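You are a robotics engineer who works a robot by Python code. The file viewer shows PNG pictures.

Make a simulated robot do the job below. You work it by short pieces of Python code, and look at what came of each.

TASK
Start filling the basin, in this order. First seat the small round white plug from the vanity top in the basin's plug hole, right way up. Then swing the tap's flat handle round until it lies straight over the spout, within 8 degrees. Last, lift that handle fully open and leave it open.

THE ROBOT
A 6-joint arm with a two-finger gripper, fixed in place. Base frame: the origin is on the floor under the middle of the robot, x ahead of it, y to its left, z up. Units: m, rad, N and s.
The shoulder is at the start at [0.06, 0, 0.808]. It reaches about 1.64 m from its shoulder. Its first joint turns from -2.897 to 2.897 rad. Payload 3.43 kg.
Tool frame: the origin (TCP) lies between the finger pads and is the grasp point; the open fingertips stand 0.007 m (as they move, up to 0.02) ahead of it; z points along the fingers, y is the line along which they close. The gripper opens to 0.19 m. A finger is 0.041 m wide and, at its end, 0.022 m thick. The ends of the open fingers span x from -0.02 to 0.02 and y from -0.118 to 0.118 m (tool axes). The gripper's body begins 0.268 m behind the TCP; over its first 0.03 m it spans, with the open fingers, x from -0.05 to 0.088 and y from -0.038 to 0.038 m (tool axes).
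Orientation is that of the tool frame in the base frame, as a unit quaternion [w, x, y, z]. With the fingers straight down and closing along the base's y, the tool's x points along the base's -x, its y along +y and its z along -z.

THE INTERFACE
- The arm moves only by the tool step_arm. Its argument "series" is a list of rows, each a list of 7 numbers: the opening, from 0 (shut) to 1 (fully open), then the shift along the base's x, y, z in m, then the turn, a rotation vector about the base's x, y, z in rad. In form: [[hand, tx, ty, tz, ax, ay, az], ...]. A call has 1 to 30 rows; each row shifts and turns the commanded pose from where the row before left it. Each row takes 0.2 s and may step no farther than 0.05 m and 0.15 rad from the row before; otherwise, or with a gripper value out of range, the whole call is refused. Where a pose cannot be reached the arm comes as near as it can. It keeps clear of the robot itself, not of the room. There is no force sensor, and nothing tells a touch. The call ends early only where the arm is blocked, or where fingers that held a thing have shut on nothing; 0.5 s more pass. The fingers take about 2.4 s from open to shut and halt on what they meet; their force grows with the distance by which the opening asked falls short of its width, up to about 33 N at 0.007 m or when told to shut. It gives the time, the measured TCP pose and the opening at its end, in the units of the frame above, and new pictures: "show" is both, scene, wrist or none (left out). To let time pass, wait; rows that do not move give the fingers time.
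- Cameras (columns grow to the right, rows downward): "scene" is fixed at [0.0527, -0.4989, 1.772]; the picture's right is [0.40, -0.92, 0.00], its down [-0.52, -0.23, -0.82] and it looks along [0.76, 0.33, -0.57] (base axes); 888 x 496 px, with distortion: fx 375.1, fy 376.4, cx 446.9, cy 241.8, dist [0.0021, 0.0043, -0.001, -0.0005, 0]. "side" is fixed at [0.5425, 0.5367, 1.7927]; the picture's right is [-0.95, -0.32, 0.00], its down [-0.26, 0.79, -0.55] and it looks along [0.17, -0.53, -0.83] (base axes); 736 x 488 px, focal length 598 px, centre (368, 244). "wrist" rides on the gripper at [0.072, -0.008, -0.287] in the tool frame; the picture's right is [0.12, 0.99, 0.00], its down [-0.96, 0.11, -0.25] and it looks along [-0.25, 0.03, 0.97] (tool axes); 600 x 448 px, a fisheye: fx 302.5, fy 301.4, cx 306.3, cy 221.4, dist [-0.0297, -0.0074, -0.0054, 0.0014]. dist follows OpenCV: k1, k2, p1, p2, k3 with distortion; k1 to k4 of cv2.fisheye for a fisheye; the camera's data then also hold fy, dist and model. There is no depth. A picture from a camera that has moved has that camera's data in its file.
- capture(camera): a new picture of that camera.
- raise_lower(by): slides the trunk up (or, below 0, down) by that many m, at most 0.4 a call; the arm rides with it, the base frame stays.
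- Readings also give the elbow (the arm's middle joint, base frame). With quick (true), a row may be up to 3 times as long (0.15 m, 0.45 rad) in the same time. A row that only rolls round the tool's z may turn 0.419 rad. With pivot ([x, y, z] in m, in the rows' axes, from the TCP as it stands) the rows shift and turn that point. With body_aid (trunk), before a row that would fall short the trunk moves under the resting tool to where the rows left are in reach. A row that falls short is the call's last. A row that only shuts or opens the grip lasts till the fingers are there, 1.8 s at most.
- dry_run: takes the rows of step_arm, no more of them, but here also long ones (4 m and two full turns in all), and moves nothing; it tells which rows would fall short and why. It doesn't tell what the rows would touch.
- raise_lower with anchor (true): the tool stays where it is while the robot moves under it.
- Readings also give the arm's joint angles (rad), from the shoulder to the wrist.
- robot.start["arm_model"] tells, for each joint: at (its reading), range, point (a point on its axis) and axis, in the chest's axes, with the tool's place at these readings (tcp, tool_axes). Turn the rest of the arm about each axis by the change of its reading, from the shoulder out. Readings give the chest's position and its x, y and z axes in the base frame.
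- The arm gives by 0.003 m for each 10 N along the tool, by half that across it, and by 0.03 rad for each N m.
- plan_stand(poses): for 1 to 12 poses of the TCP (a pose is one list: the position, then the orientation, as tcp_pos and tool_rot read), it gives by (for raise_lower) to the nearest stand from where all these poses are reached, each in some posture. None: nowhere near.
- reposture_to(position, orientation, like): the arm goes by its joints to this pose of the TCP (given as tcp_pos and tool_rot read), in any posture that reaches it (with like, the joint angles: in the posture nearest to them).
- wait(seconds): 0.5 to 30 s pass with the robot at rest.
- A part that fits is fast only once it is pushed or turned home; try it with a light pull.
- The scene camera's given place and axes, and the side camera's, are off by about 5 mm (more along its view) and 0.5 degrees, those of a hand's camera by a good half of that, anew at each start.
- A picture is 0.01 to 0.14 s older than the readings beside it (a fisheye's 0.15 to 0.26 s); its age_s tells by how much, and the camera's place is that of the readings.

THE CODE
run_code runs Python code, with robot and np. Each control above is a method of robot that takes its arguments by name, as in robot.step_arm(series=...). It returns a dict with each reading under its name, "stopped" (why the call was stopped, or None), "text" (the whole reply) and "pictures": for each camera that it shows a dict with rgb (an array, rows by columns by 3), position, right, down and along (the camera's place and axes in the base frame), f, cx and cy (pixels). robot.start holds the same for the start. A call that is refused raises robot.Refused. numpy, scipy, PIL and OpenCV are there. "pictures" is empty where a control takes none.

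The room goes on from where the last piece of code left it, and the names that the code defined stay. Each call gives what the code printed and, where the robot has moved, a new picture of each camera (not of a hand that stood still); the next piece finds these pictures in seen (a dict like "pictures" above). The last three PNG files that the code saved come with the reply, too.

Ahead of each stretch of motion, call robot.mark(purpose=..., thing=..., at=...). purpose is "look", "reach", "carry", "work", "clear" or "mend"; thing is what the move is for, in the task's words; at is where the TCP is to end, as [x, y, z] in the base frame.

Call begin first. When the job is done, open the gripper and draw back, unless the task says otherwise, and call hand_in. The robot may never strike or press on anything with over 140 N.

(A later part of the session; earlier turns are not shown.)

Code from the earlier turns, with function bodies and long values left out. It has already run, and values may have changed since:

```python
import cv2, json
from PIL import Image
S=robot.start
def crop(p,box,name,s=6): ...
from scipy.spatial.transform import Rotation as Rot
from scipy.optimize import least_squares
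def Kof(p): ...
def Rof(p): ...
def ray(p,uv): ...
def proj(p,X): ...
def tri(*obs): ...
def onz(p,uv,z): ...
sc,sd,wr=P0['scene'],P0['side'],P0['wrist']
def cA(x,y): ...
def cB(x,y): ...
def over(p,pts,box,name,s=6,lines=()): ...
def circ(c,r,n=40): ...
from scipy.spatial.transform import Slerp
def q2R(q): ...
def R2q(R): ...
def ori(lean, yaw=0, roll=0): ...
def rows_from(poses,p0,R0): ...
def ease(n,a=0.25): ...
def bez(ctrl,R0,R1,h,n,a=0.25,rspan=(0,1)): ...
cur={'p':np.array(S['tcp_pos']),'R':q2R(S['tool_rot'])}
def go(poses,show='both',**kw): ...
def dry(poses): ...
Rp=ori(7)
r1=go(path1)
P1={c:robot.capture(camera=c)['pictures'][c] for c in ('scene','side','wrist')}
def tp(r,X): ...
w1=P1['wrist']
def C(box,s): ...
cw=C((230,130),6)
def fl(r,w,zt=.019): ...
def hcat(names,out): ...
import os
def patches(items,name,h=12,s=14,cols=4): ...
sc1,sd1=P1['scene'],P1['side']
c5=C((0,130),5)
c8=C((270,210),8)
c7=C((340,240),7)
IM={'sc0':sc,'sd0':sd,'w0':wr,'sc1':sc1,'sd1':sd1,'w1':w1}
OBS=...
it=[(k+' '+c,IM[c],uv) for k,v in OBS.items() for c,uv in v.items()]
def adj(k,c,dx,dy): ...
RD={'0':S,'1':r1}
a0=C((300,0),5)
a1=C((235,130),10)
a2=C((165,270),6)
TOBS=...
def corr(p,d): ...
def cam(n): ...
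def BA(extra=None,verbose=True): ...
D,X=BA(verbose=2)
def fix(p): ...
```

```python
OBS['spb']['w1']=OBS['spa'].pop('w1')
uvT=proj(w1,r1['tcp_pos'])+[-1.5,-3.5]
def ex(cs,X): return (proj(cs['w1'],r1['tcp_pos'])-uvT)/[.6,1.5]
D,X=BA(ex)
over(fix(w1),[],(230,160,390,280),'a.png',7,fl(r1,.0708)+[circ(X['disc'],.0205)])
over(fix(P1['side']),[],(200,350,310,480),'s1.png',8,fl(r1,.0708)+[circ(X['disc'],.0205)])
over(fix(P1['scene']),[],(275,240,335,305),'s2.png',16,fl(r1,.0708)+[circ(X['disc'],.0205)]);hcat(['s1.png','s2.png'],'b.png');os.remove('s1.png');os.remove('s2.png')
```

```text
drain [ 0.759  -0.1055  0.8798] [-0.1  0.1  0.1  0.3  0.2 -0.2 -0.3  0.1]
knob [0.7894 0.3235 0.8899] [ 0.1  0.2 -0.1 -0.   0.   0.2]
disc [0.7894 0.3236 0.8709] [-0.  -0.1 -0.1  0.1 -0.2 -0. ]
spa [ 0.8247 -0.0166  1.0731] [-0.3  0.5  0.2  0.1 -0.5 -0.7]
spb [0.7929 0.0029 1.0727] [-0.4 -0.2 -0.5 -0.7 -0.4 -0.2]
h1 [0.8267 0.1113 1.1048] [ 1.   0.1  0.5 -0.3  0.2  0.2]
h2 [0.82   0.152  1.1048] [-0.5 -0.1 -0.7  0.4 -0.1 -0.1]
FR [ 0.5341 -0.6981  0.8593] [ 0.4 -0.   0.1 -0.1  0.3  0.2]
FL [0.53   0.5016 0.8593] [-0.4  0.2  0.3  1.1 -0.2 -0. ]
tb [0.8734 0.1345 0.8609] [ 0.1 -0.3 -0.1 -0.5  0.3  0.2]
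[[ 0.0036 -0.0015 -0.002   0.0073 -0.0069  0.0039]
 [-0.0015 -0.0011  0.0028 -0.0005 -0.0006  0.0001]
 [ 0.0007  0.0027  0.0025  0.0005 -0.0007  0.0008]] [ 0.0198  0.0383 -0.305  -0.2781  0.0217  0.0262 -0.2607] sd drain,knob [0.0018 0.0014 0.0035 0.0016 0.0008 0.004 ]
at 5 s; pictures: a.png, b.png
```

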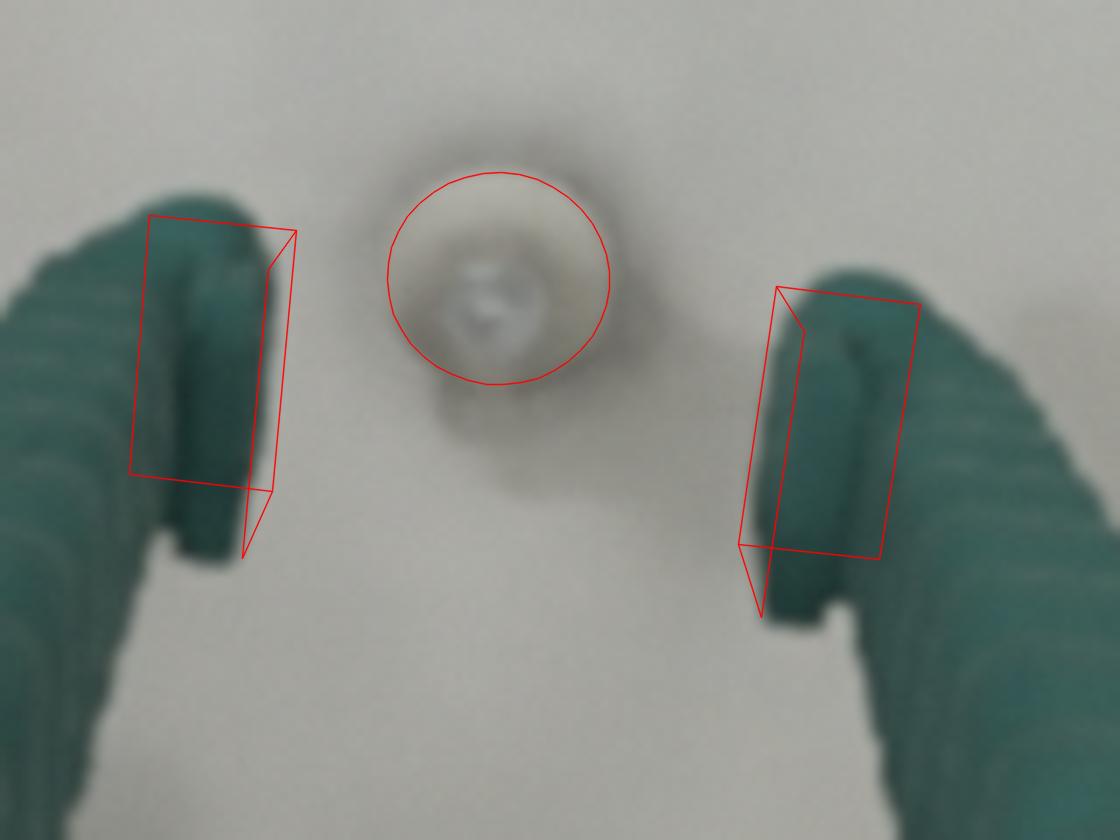

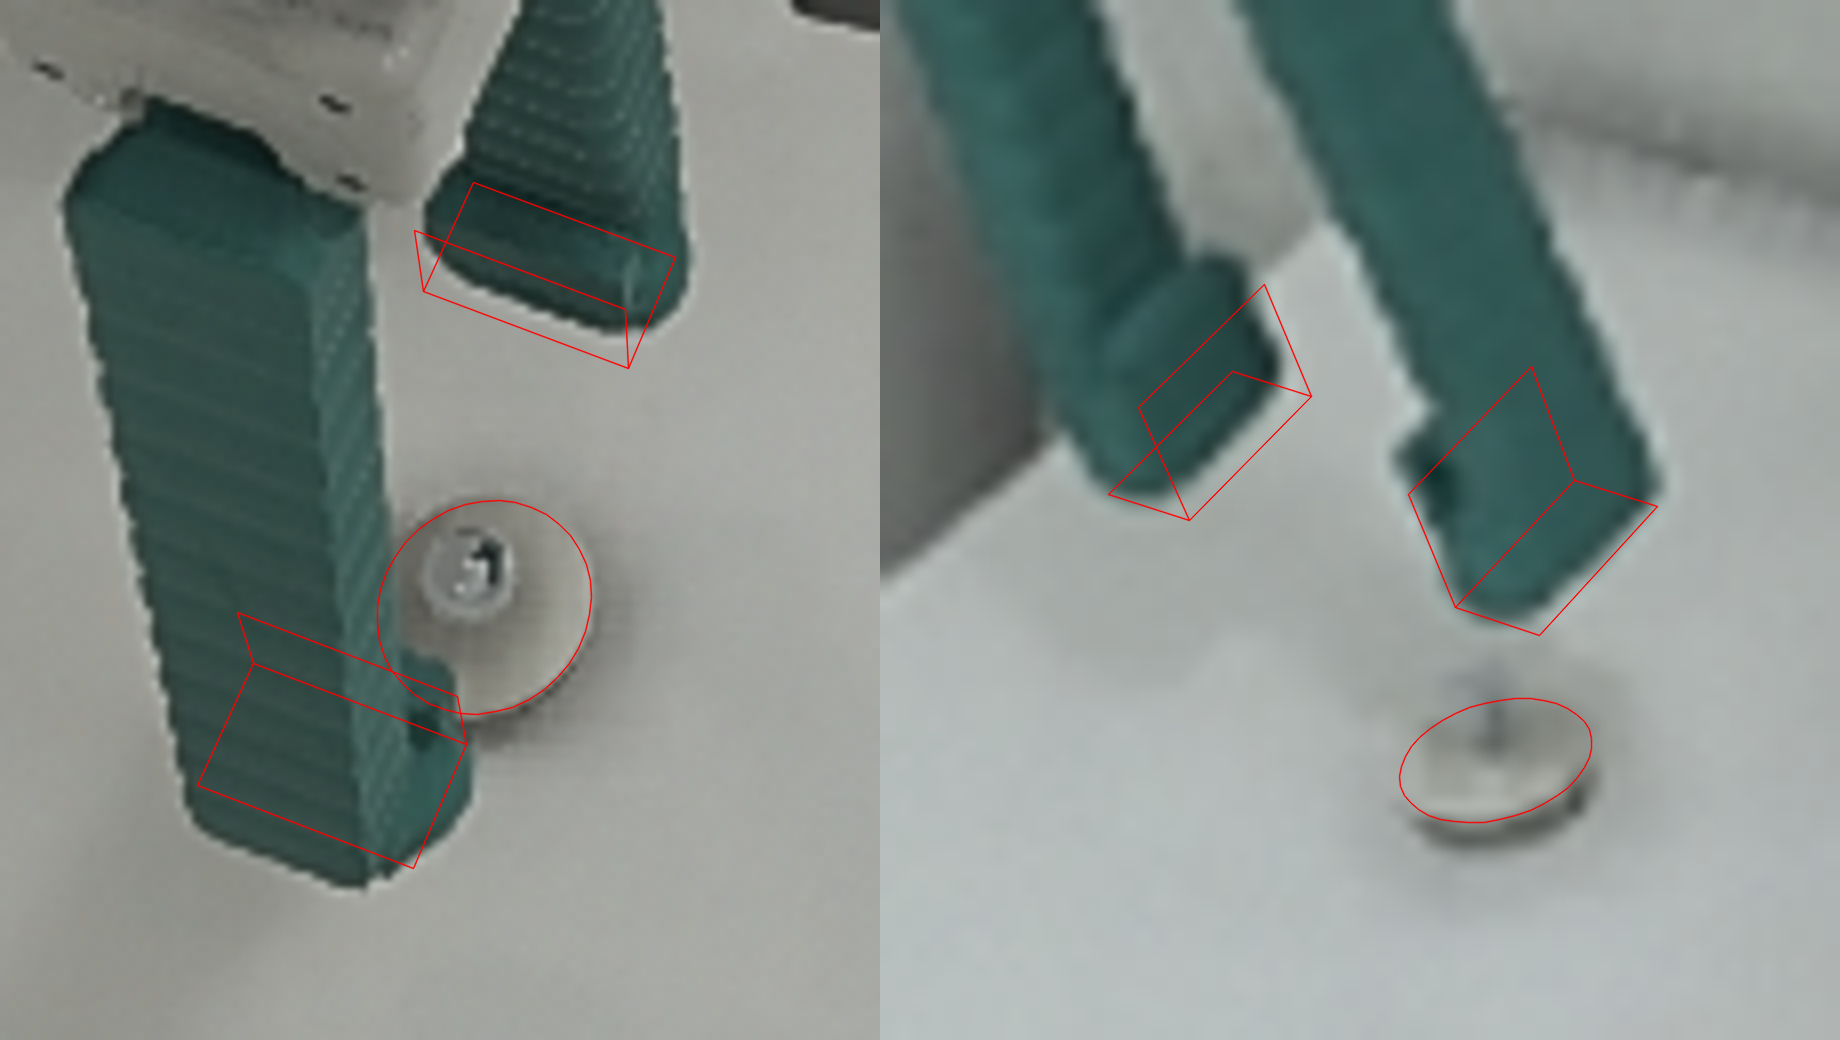

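```python
G=np.array([0.7883,0.3232,0.8965])
robot.mark(purpose="reach",thing="small round white plug",at=G.tolist())
r2=go(bez([cur['p'],G+[0,0,.03],G],Rp,Rp,0.2,6,a=.35))
def caps(): return {c:robot.capture(camera=c)['pictures'][c] for c in ('scene','side','wrist')}
P2=caps()
def pair(a,b,out):
    over(*a[:3],'s1.png',*a[3:]);over(*b[:3],'s2.png',*b[3:]);hcat(['s1.png','s2.png'],out);os.remove('s1.png');os.remove('s2.png')
L=fl(r2,r2['gripper_width'])+[circ(X['disc'],.0212)]
over(fix(P2['wrist']),[X['knob']],(250,160,360,270),'a.png',9,L[-1:])
pair((fix(P2['side']),[],(210,370,310,470),8,L[-1:]),(fix(P2['scene']),[],(285,255,335,305),16,L[-1:]),'b.png')
```

```text
clock: 6.8
tcp_pos: [0.7878, 0.323, 0.8965]
tool_rot: [0.06, 0.001, 0.998, 0.0]
gripper_width: 0.0376
joint angles: [-0.443, 0.311, 0.0, 1.665, -0.059, 1.059, 0.475]
elbow: [0.2967, 0.1141, 1.4668]
joints allow a turn about the tool's z of: [2.443, -3.491]
trunk travel left (down, up): [-0.183, 0.057]
chest position: [-0.0, -0.0004, 0.8081]
chest axes: [[1.0, 0.0, -0.0001], [0.0, 1.0, -0.0002], [0.0001, 0.0002, 1.0]]
err [-0.0005 -0.0002  0.    ] [ 0.0001  0.0021 -0.002 ]
at 7 s; pictures: scene, wrist, side, a.png, b.png
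```

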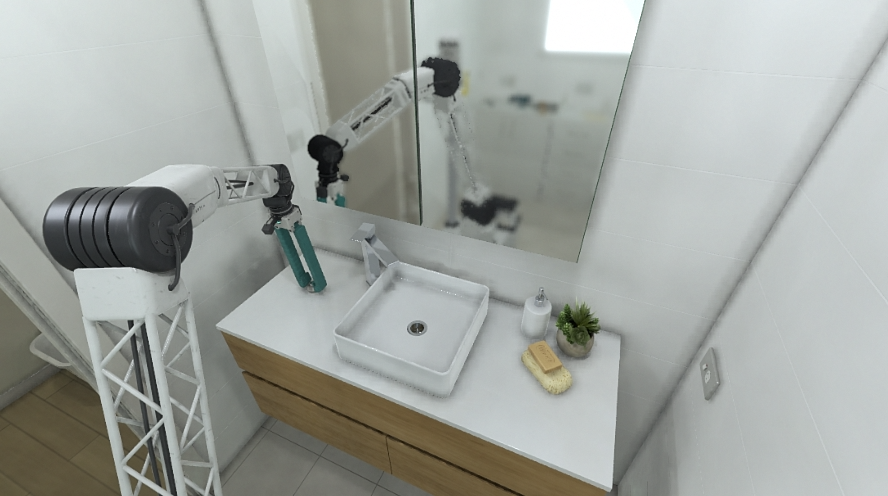

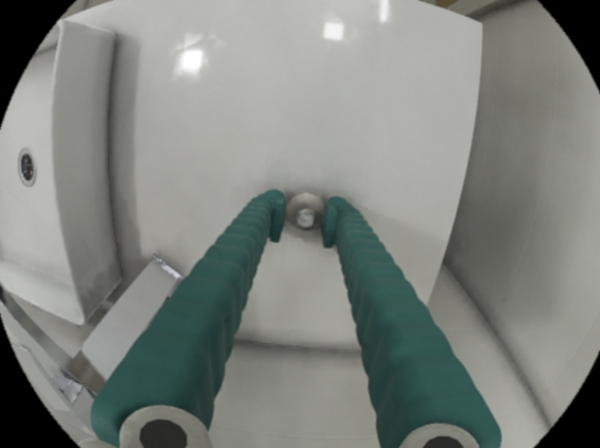

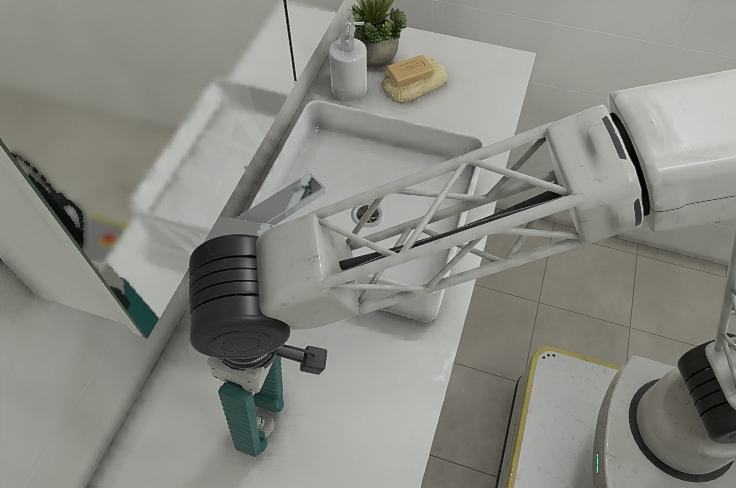

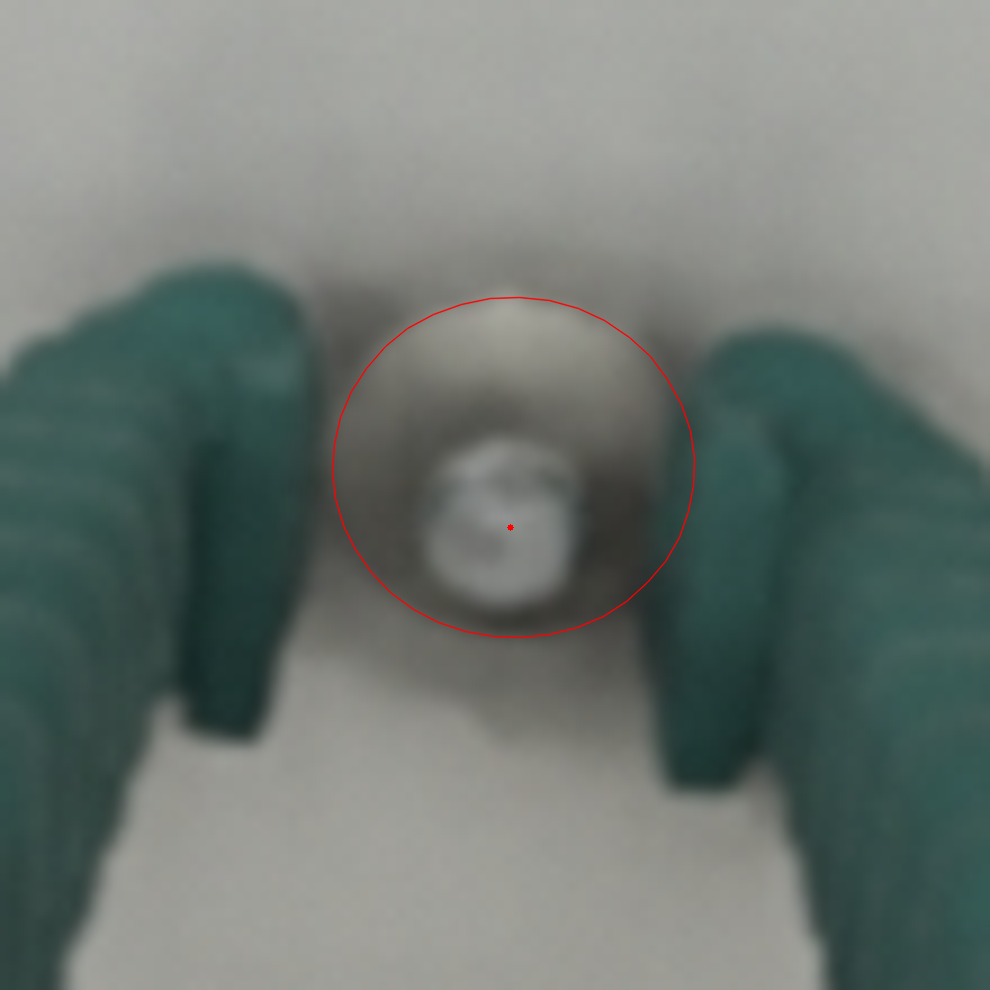

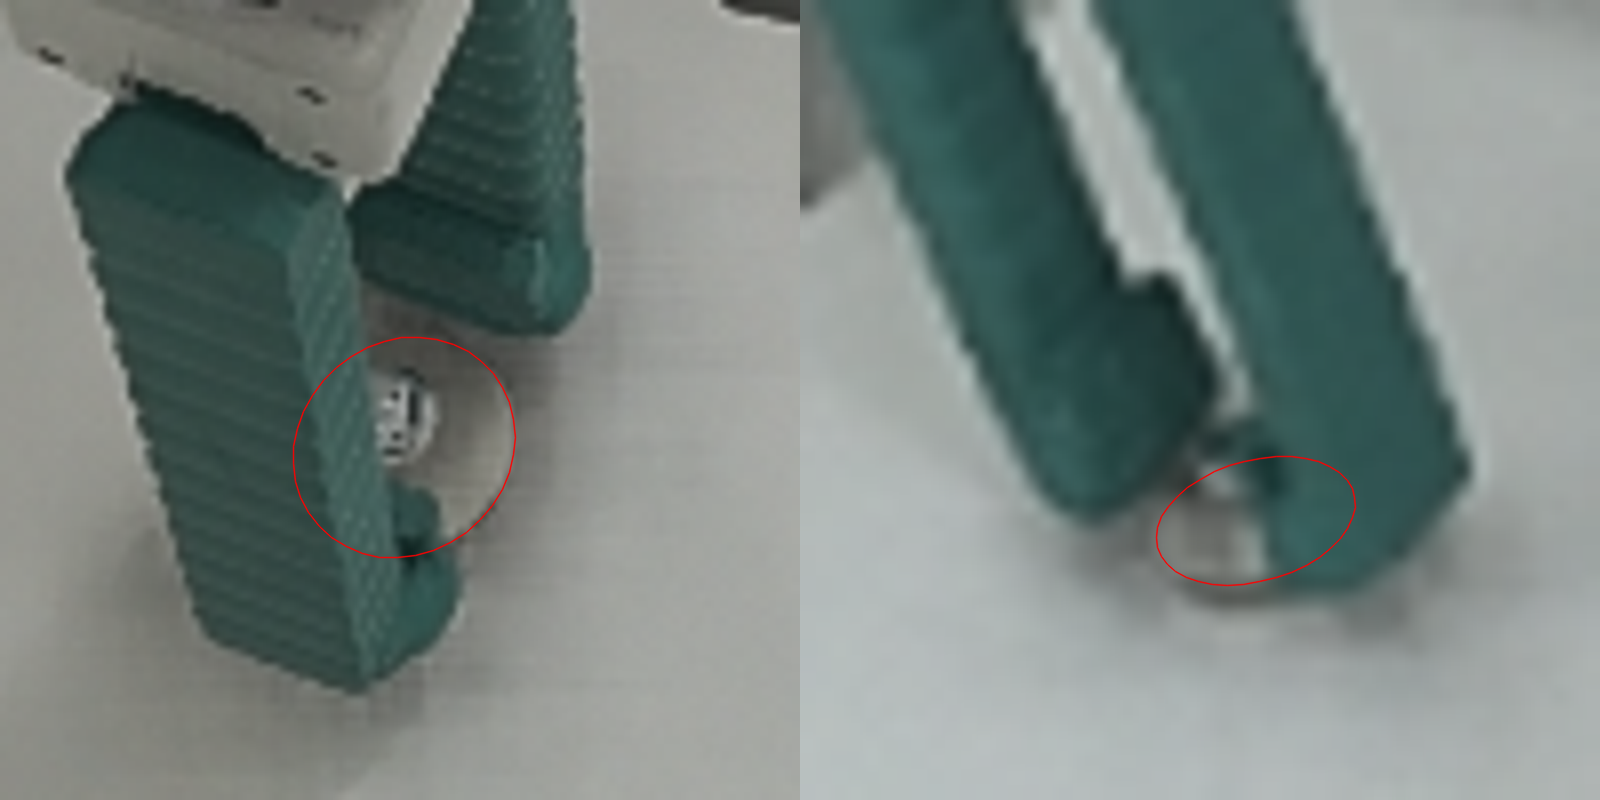

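```python
G2=G+[0.0003,0.0014,0]
r3=go([(G2,Rp,0.0),(G2,Rp,0.0)])
P3=caps()
L=[circ(X['disc'],.0212)]
over(fix(P3['wrist']),[X['knob']],(250,160,360,270),'a.png',9,L)
pair((fix(P3['side']),[],(210,370,310,470),8,L),(fix(P3['scene']),[],(285,255,335,305),16,L),'b.png')
```

```text
clock: 7.9
tcp_pos: [0.7871, 0.3231, 0.8984]
tool_rot: [0.06, 0.001, 0.998, 0.0]
gripper_width: 0.0169
joint angles: [-0.445, 0.311, 0.0, 1.663, -0.059, 1.061, 0.476]
elbow: [0.2967, 0.1141, 1.4668]
joints allow a turn about the tool's z of: [2.443, -3.491]
trunk travel left (down, up): [-0.183, 0.057]
chest position: [-0.0, -0.0004, 0.8081]
chest axes: [[1.0, 0.0, 0.0], [0.0, 1.0, -0.0002], [0.0, 0.0002, 1.0]]
err [-0.0015 -0.0015  0.0019] [ 0.0001  0.0021 -0.002 ]
at 8 s; pictures: scene, wrist, side, a.png, b.png
```

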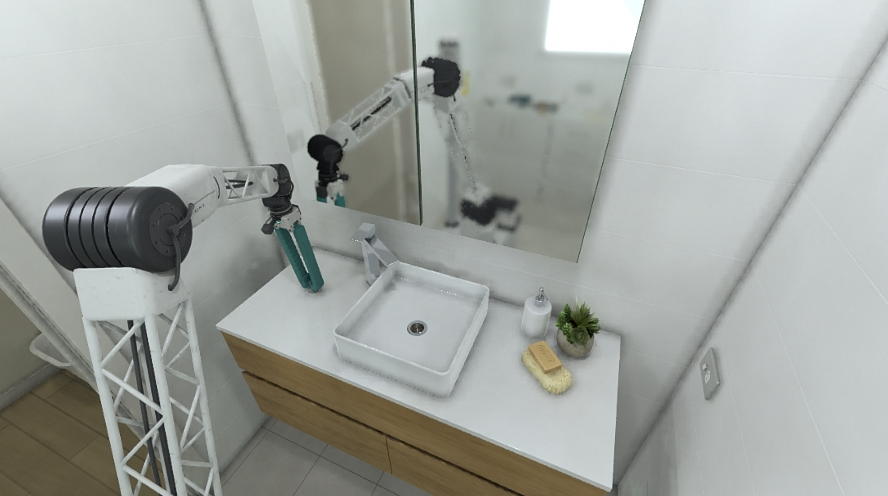

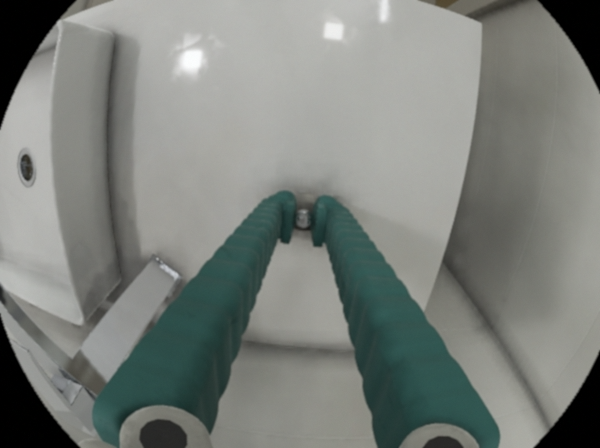

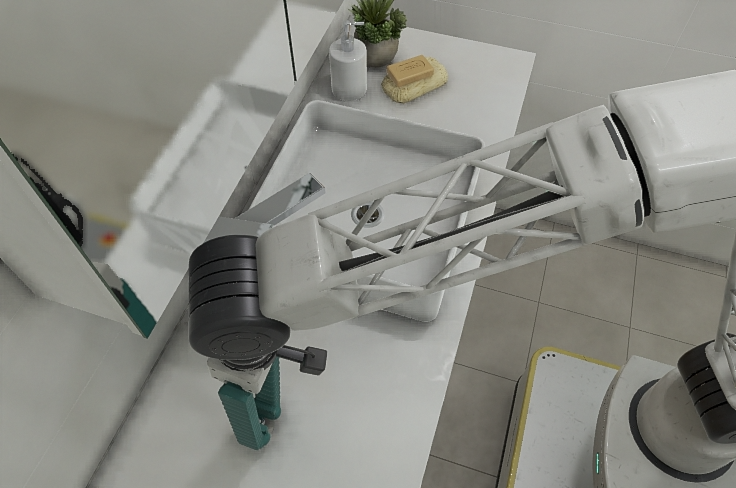

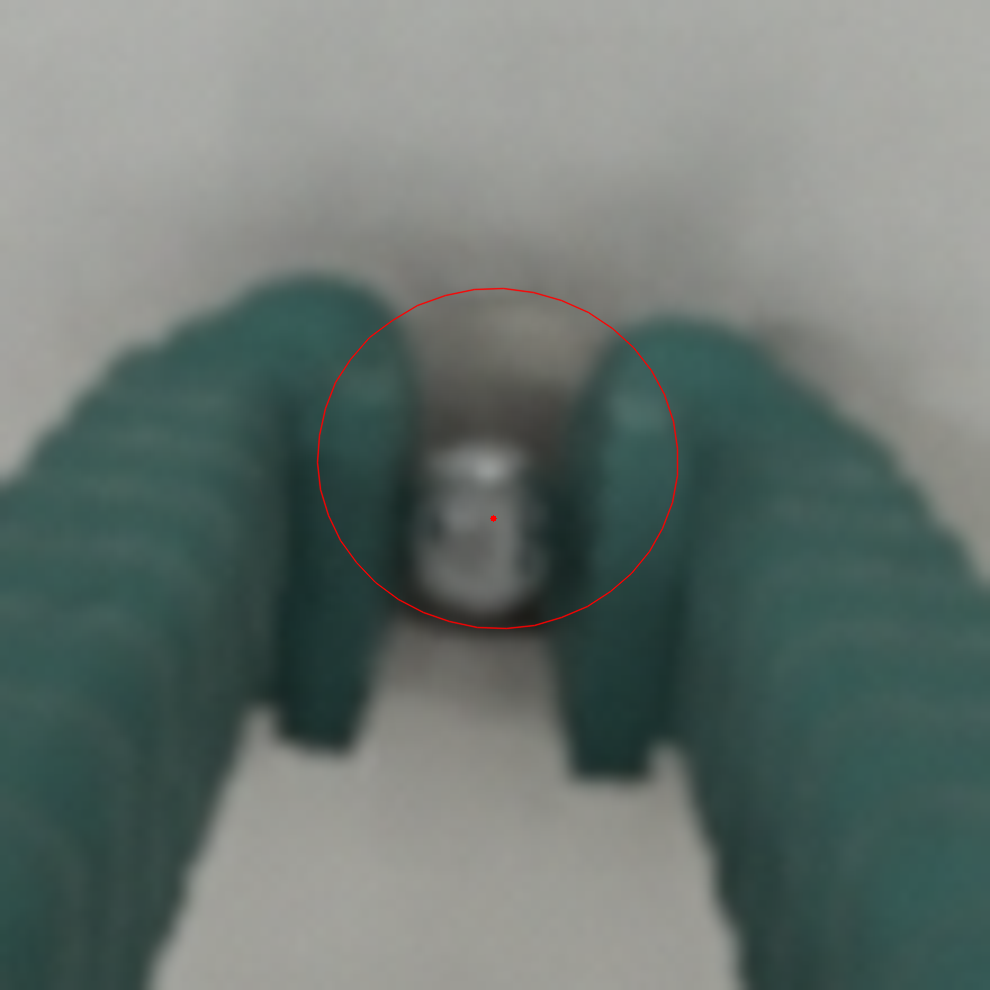

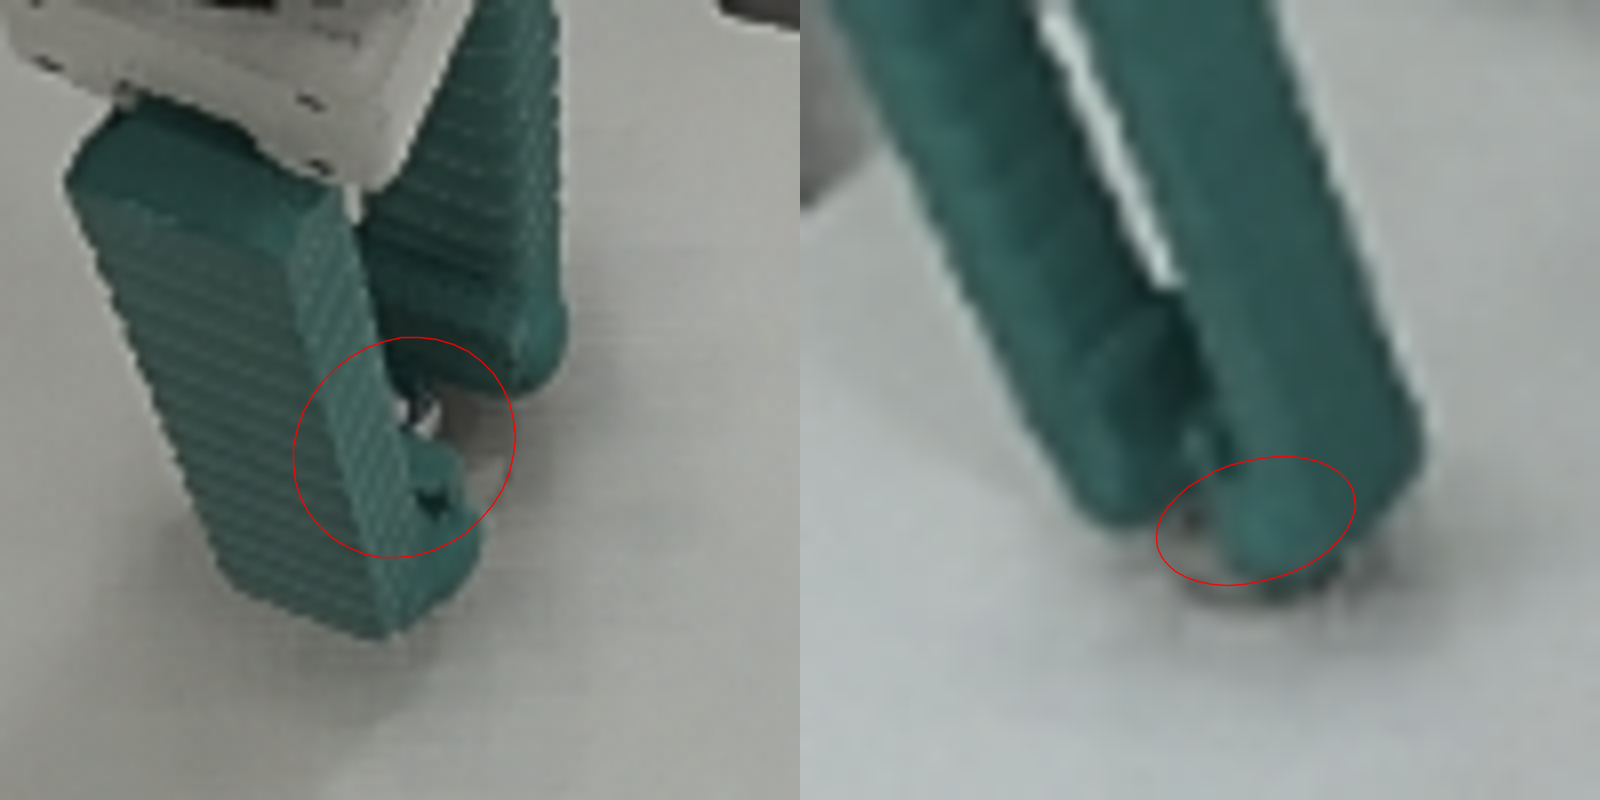

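```python
from scipy.interpolate import CubicSpline
def spl(way,R0,R1,h,n,a=.25,rspan=(0,1)):
    W=np.array(way,float);d=np.r_[0,np.cumsum(np.sqrt(np.linalg.norm(np.diff(W,axis=0),axis=1)))]
    from scipy.interpolate import PchipInterpolator
    B=PchipInterpolator(d,W)(np.linspace(0,d[-1],600))
    L=np.r_[0,np.cumsum(np.linalg.norm(np.diff(B,axis=0),axis=1))];L/=L[-1]
    sl=Slerp([0,1],Rot.concatenate([R0,R1]))
    return [(np.array([np.interp(s,L,B[:,k]) for k in range(3)]),sl(float(np.clip((s-rspan[0])/(rspan[1]-rspan[0]),0,1))),h) for s in ease(n,a)]
H=np.array([0.7582,-0.1055,0.975])
path=spl([cur['p'],G2+[-0.003,-0.003,0.04],[0.755,0.24,1.02],[0.728,0.09,1.05],[0.73,-0.02,1.045],[0.752,-0.095,1.01],H],Rp,Rp,0.0,21)
for p in path: print(p[0])
robot.mark(purpose="carry",thing="small round white plug",at=[0.7582,-0.1055,0.907])
r4=go(path)
P4=caps()
L=[circ(X['drain'],.021),circ(X['drain'],.031)]
over(fix(P4['wrist']),[],(250,150,360,260),'a.png',9,L)
pair((fix(P4['side']),[],(315,150,415,250),8,L),(fix(P4['scene']),[],(385,285,445,345),14,L),'b.png')
crop(P4['wrist'],(250,150,360,260),'c.png',9)
```

```text
[0.7886 0.3246 0.8999]
[0.7881 0.3242 0.9099]
[0.7867 0.3227 0.9266]
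[0.7833 0.3175 0.9491]
[0.7761 0.3009 0.9732]
[0.7667 0.2766 0.9969]
[0.7574 0.2485 1.016 ]
[0.7489 0.2166 1.0283]
[0.7409 0.1834 1.0374]
[0.7342 0.1495 1.0443]
[0.7293 0.1149 1.0488]
[0.728  0.0797 1.05  ]
[0.7283 0.0444 1.0491]
[0.729  0.0092 1.0473]
[ 0.7304 -0.0259  1.0442]
[ 0.7378 -0.0589  1.0345]
[ 0.7471 -0.0841  1.0208]
[ 0.7537 -0.0983  1.0037]
[ 0.7567 -0.1039  0.9882]
[ 0.7579 -0.1054  0.9783]
[ 0.7582 -0.1055  0.975 ]
clock: 12.6
tcp_pos: [0.7572, -0.1028, 0.976]
tool_rot: [0.06, 0.001, 0.998, -0.001]
gripper_width: 0.0169
joint angles: [0.157, 0.152, 0.0, 1.731, 0.019, 1.14, -0.162]
elbow: [0.2111, -0.0244, 1.5011]
joints allow a turn about the tool's z of: [3.142, -2.793]
trunk travel left (down, up): [-0.183, 0.057]
chest position: [-0.0, -0.0005, 0.8081]
chest axes: [[1.0, 0.0, 0.0], [0.0, 1.0, 0.0], [0.0, 0.0, 1.0]]
err [-0.001   0.0027  0.001 ] [-0.0019  0.0021 -0.0021]
at 13 s; pictures: scene, wrist, side, a.png, b.png, c.png
```

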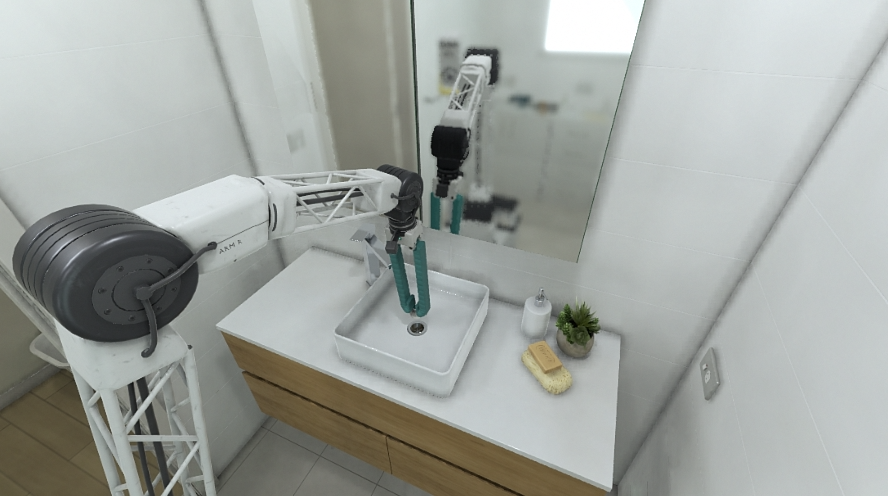

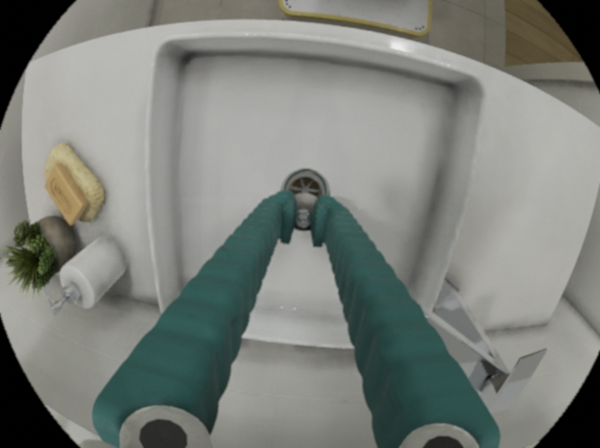

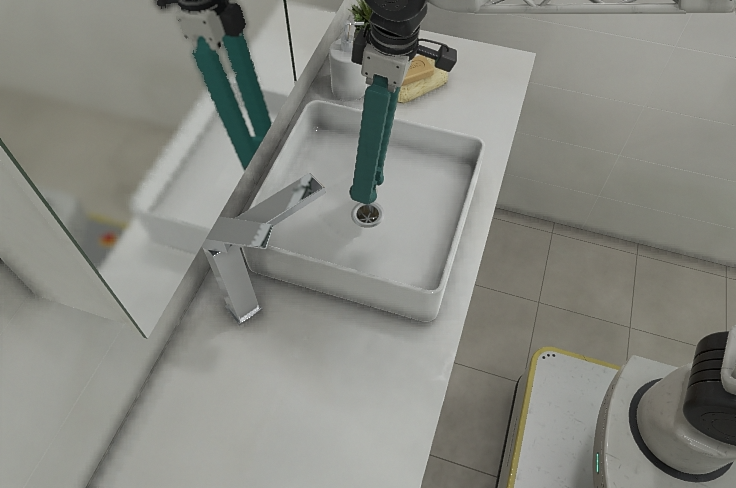

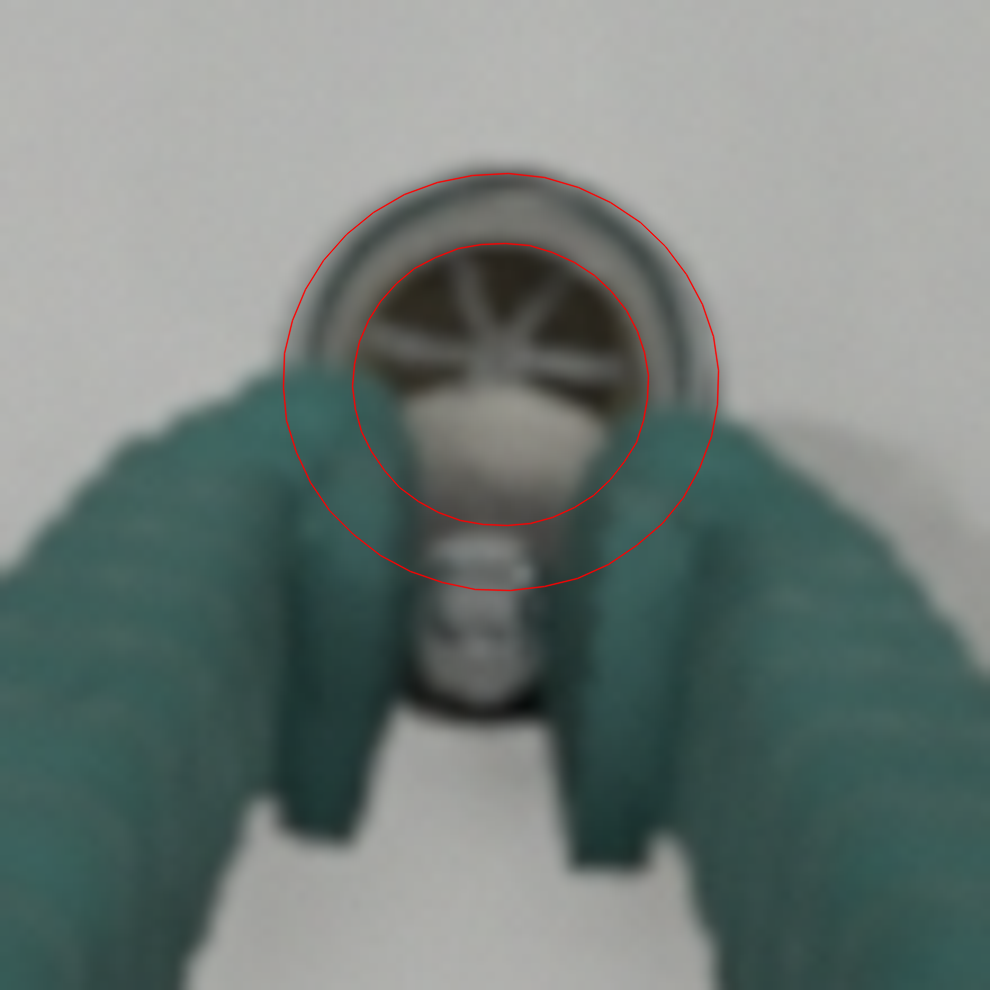

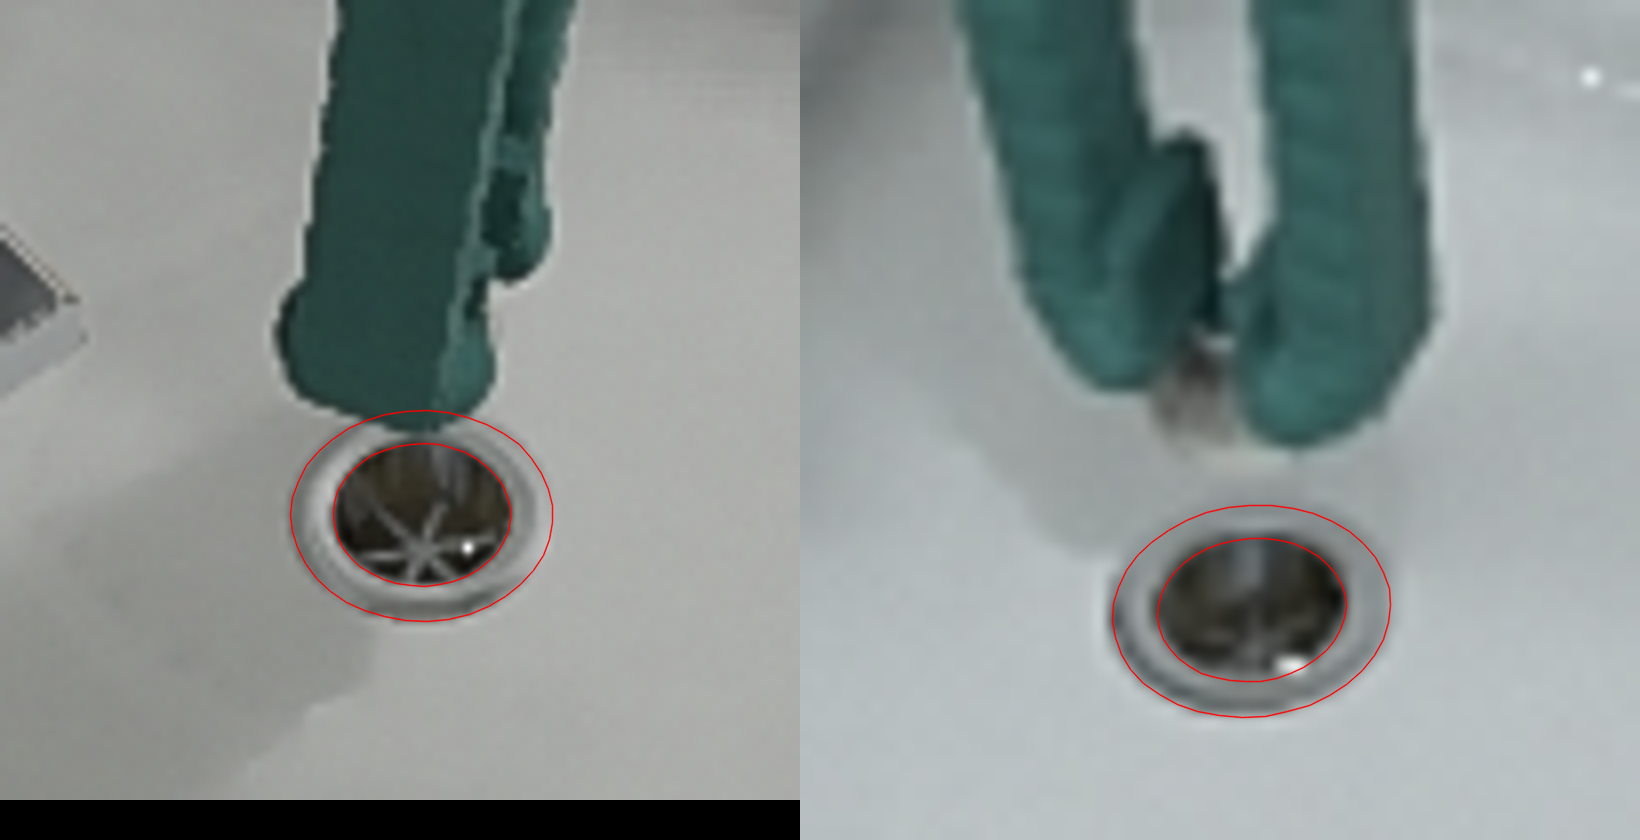

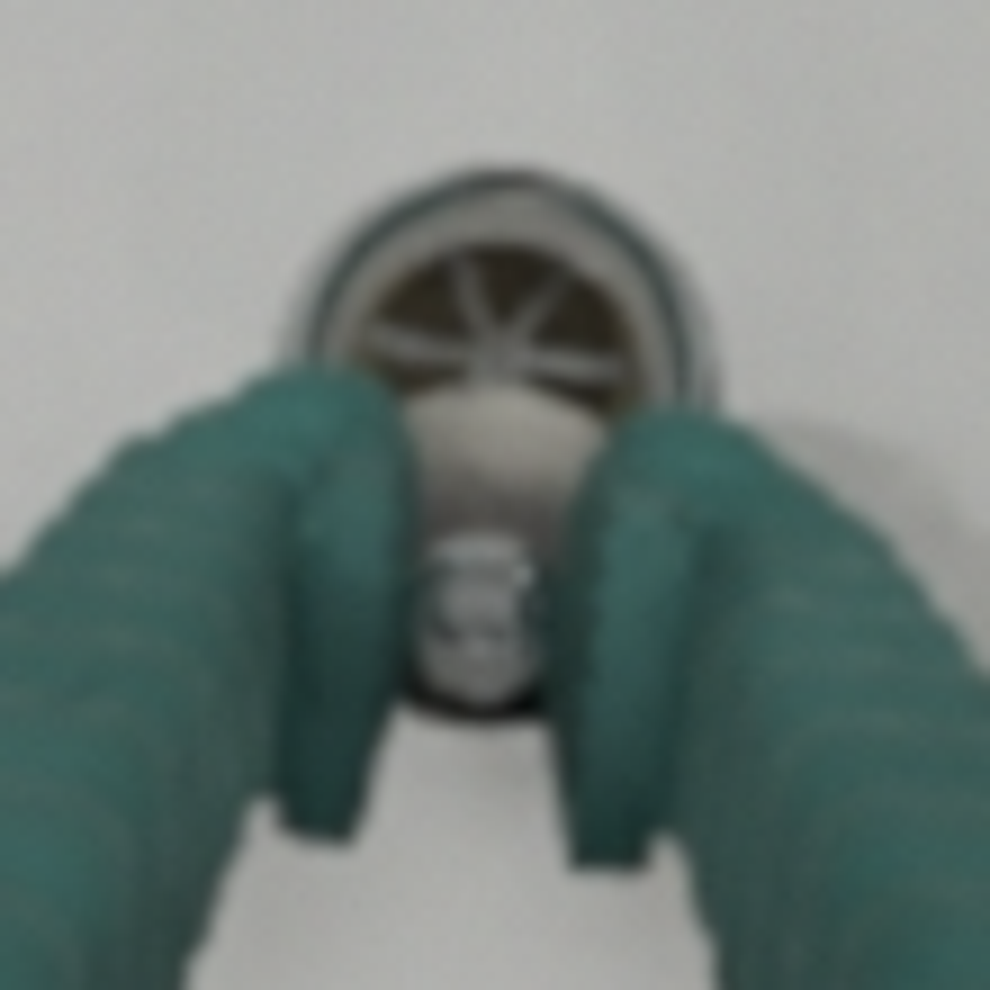

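```python
w4=fix(P4['wrist']);c9=C((250,150),9)
print(P4['wrist']['position'],tp(r4,[.072,-.008,-.287]), P3['wrist']['position'],tp(r3,[.072,-.008,-.287]))
pl=onz(w4,c9(485,553),0.975-0.0248);kn=onz(w4,c9(480,618),0.975-0.0058);dr=onz(w4,c9(500,384),0.880)
print(pl,kn,dr,dr-pl)
over(w4,[],(250,150,360,260),'a.png',9,[circ(pl,.0212),circ(dr,.021),circ(dr,.028)])
crop(P4['wrist'],(420,270,570,420),'b.png',7)
crop(P4['side'],(345,20,465,110),'s1.png',8);crop(P4['scene'],(380,205,440,265),'s2.png',14);hcat(['s1.png','s2.png'],'c.png');os.remove('s1.png');os.remove('s2.png')
```

```text
[ 0.6506 -0.111   1.2536] [ 0.6513 -0.1101  1.2523] [0.6814 0.3164 1.1742] [0.6812 0.3153 1.1747]
[ 0.7596 -0.1058  0.9502] [ 0.7607 -0.1057  0.9692] [ 0.7586 -0.1056  0.88  ] [-0.001   0.0002 -0.0702]
at 13 s; pictures: a.png, b.png, c.png
```

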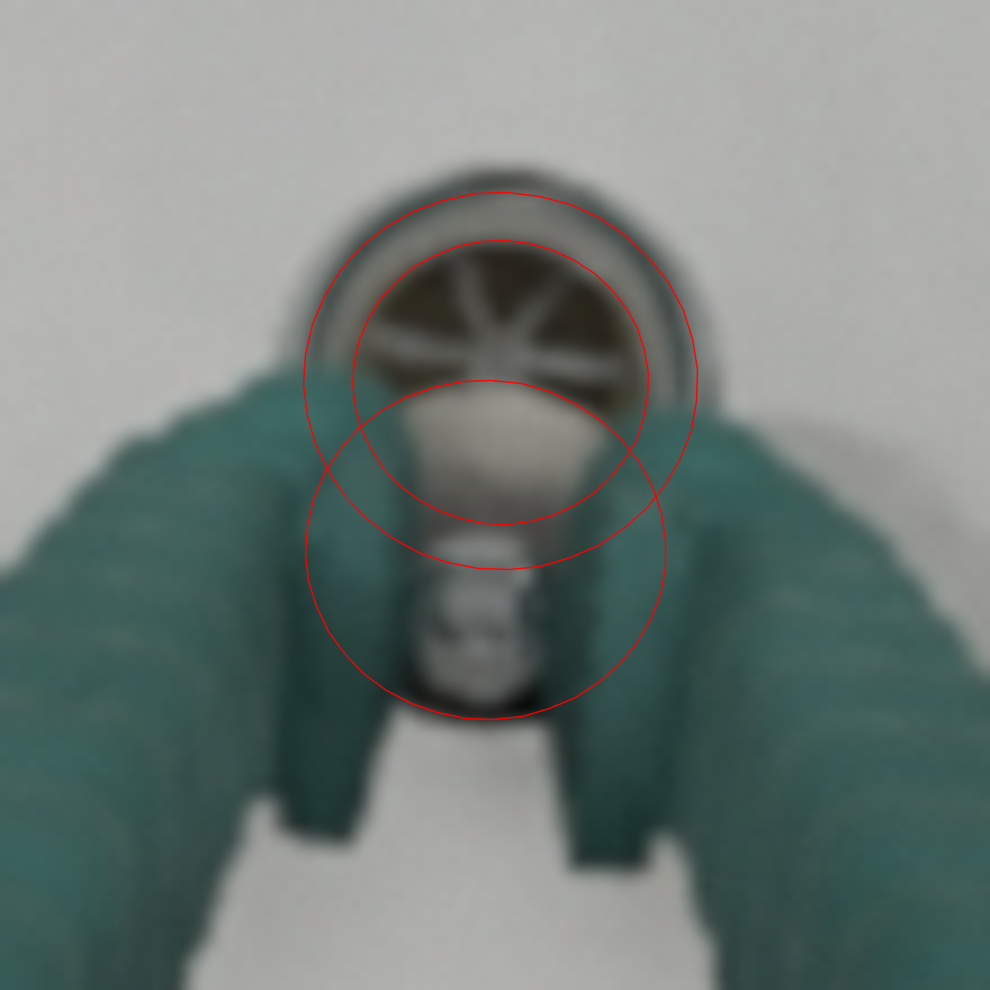

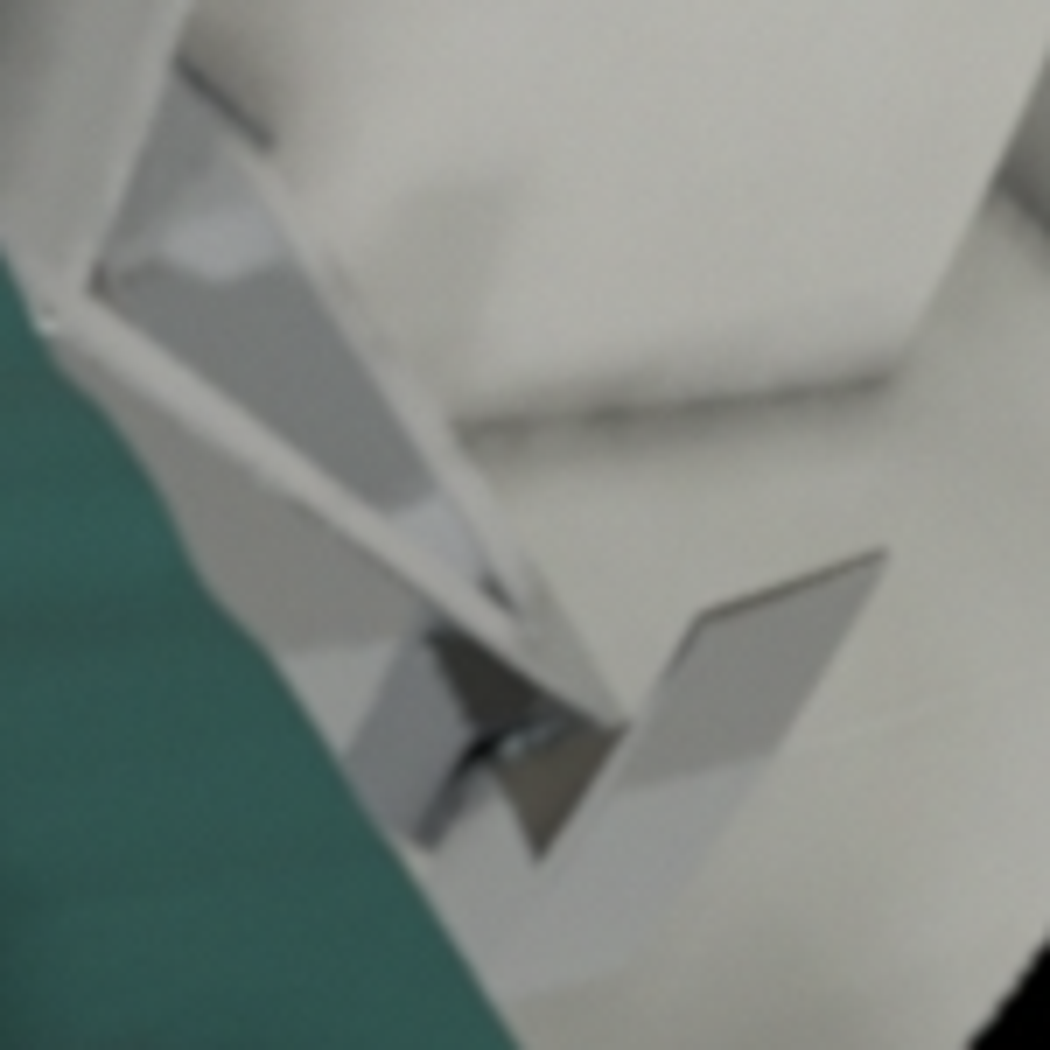

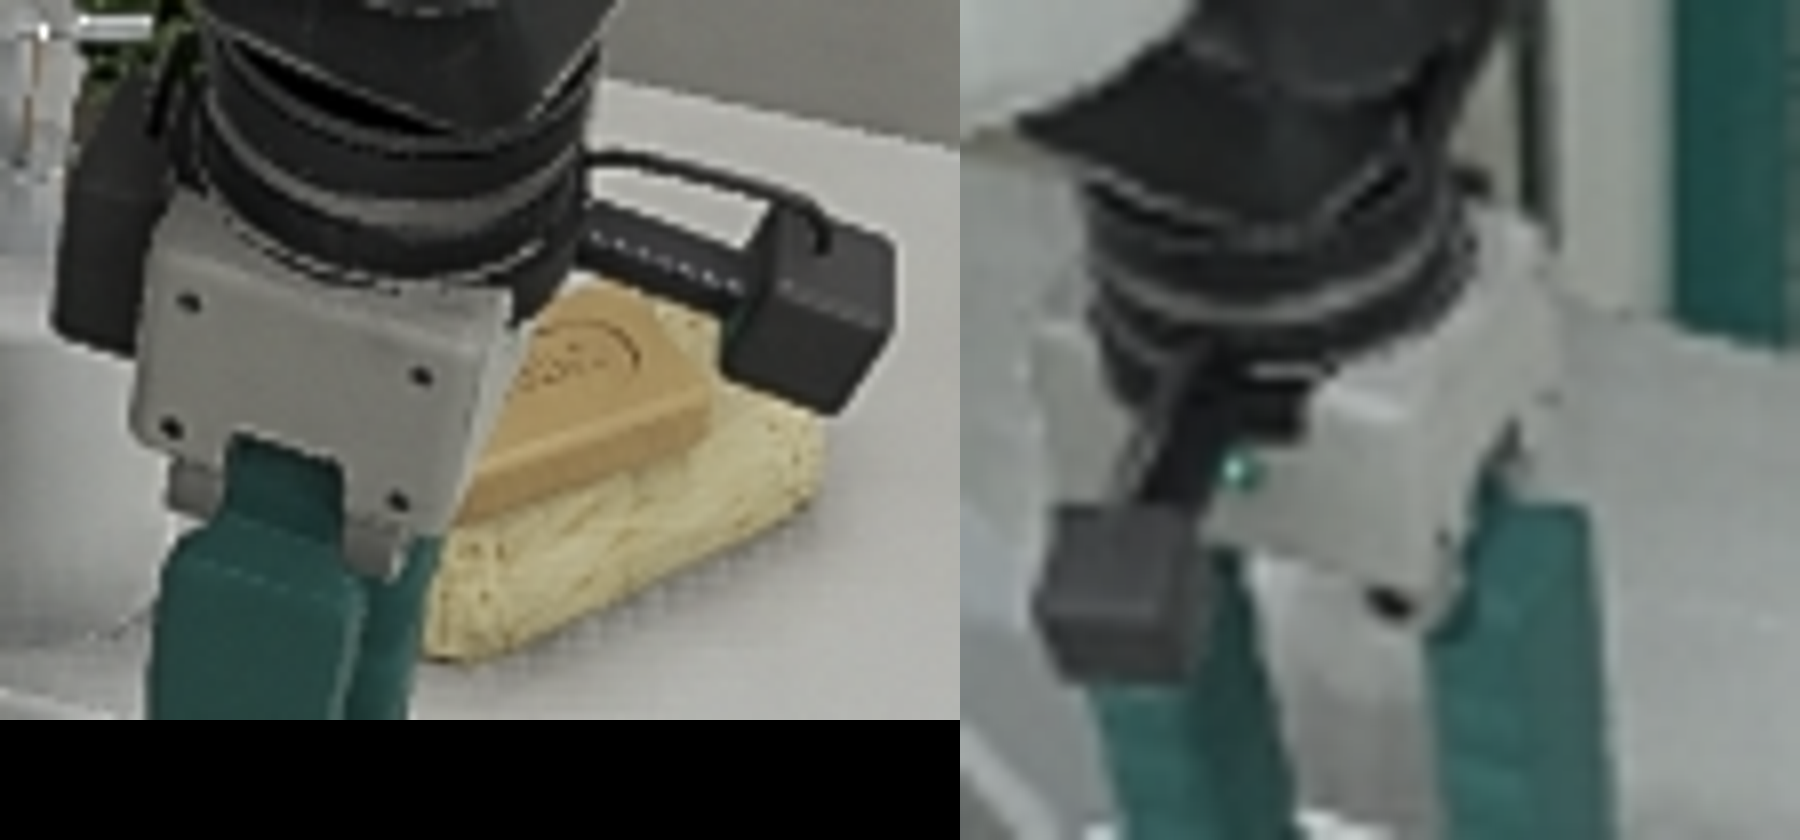

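```python
Sx=np.array([0.7574,-0.1054,0.904])
robot.mark(purpose="carry",thing="small round white plug",at=Sx.tolist())
r5=go([(np.array([Sx[0],Sx[1],z]),Rp,0.0) for z in (0.966,0.949,0.933,0.922,0.915,0.910,0.9065,0.904)])
P5=caps()
print(P5['wrist']['position']-Rp.apply([.072,-.008,-.287]))
L=[circ(dr,.021),circ(dr,.031)]
over(fix(P5['wrist']),[],(250,150,360,260),'a.png',9,L)
pair((fix(P5['side']),[],(315,150,415,250),8,L[1:]),(fix(P5['scene']),[],(385,285,445,345),14,L[1:]),'b.png')
crop(P5['wrist'],(250,150,360,260),'c.png',9)
```

```text
clock: 14.4
tcp_pos: [0.7523, -0.1062, 0.9105]
tool_rot: [0.061, 0.001, 0.998, -0.002]
gripper_width: 0.0169
joint angles: [0.161, 0.171, 0.0, 1.84, 0.017, 1.011, -0.169]
elbow: [0.2249, -0.0255, 1.4989]
joints allow a turn about the tool's z of: [3.142, -2.793]
trunk travel left (down, up): [-0.183, 0.057]
chest position: [-0.0003, 0.0006, 0.8079]
chest axes: [[1.0, -0.0009, 0.0008], [0.0009, 1.0, 0.0], [-0.0008, 0.0, 1.0]]
err [-0.0051 -0.0008  0.0065] [-0.0039  0.0001 -0.0022]
[ 0.7514 -0.1056  0.9112]
at 14 s; pictures: scene, wrist, side, a.png, b.png, c.png
```

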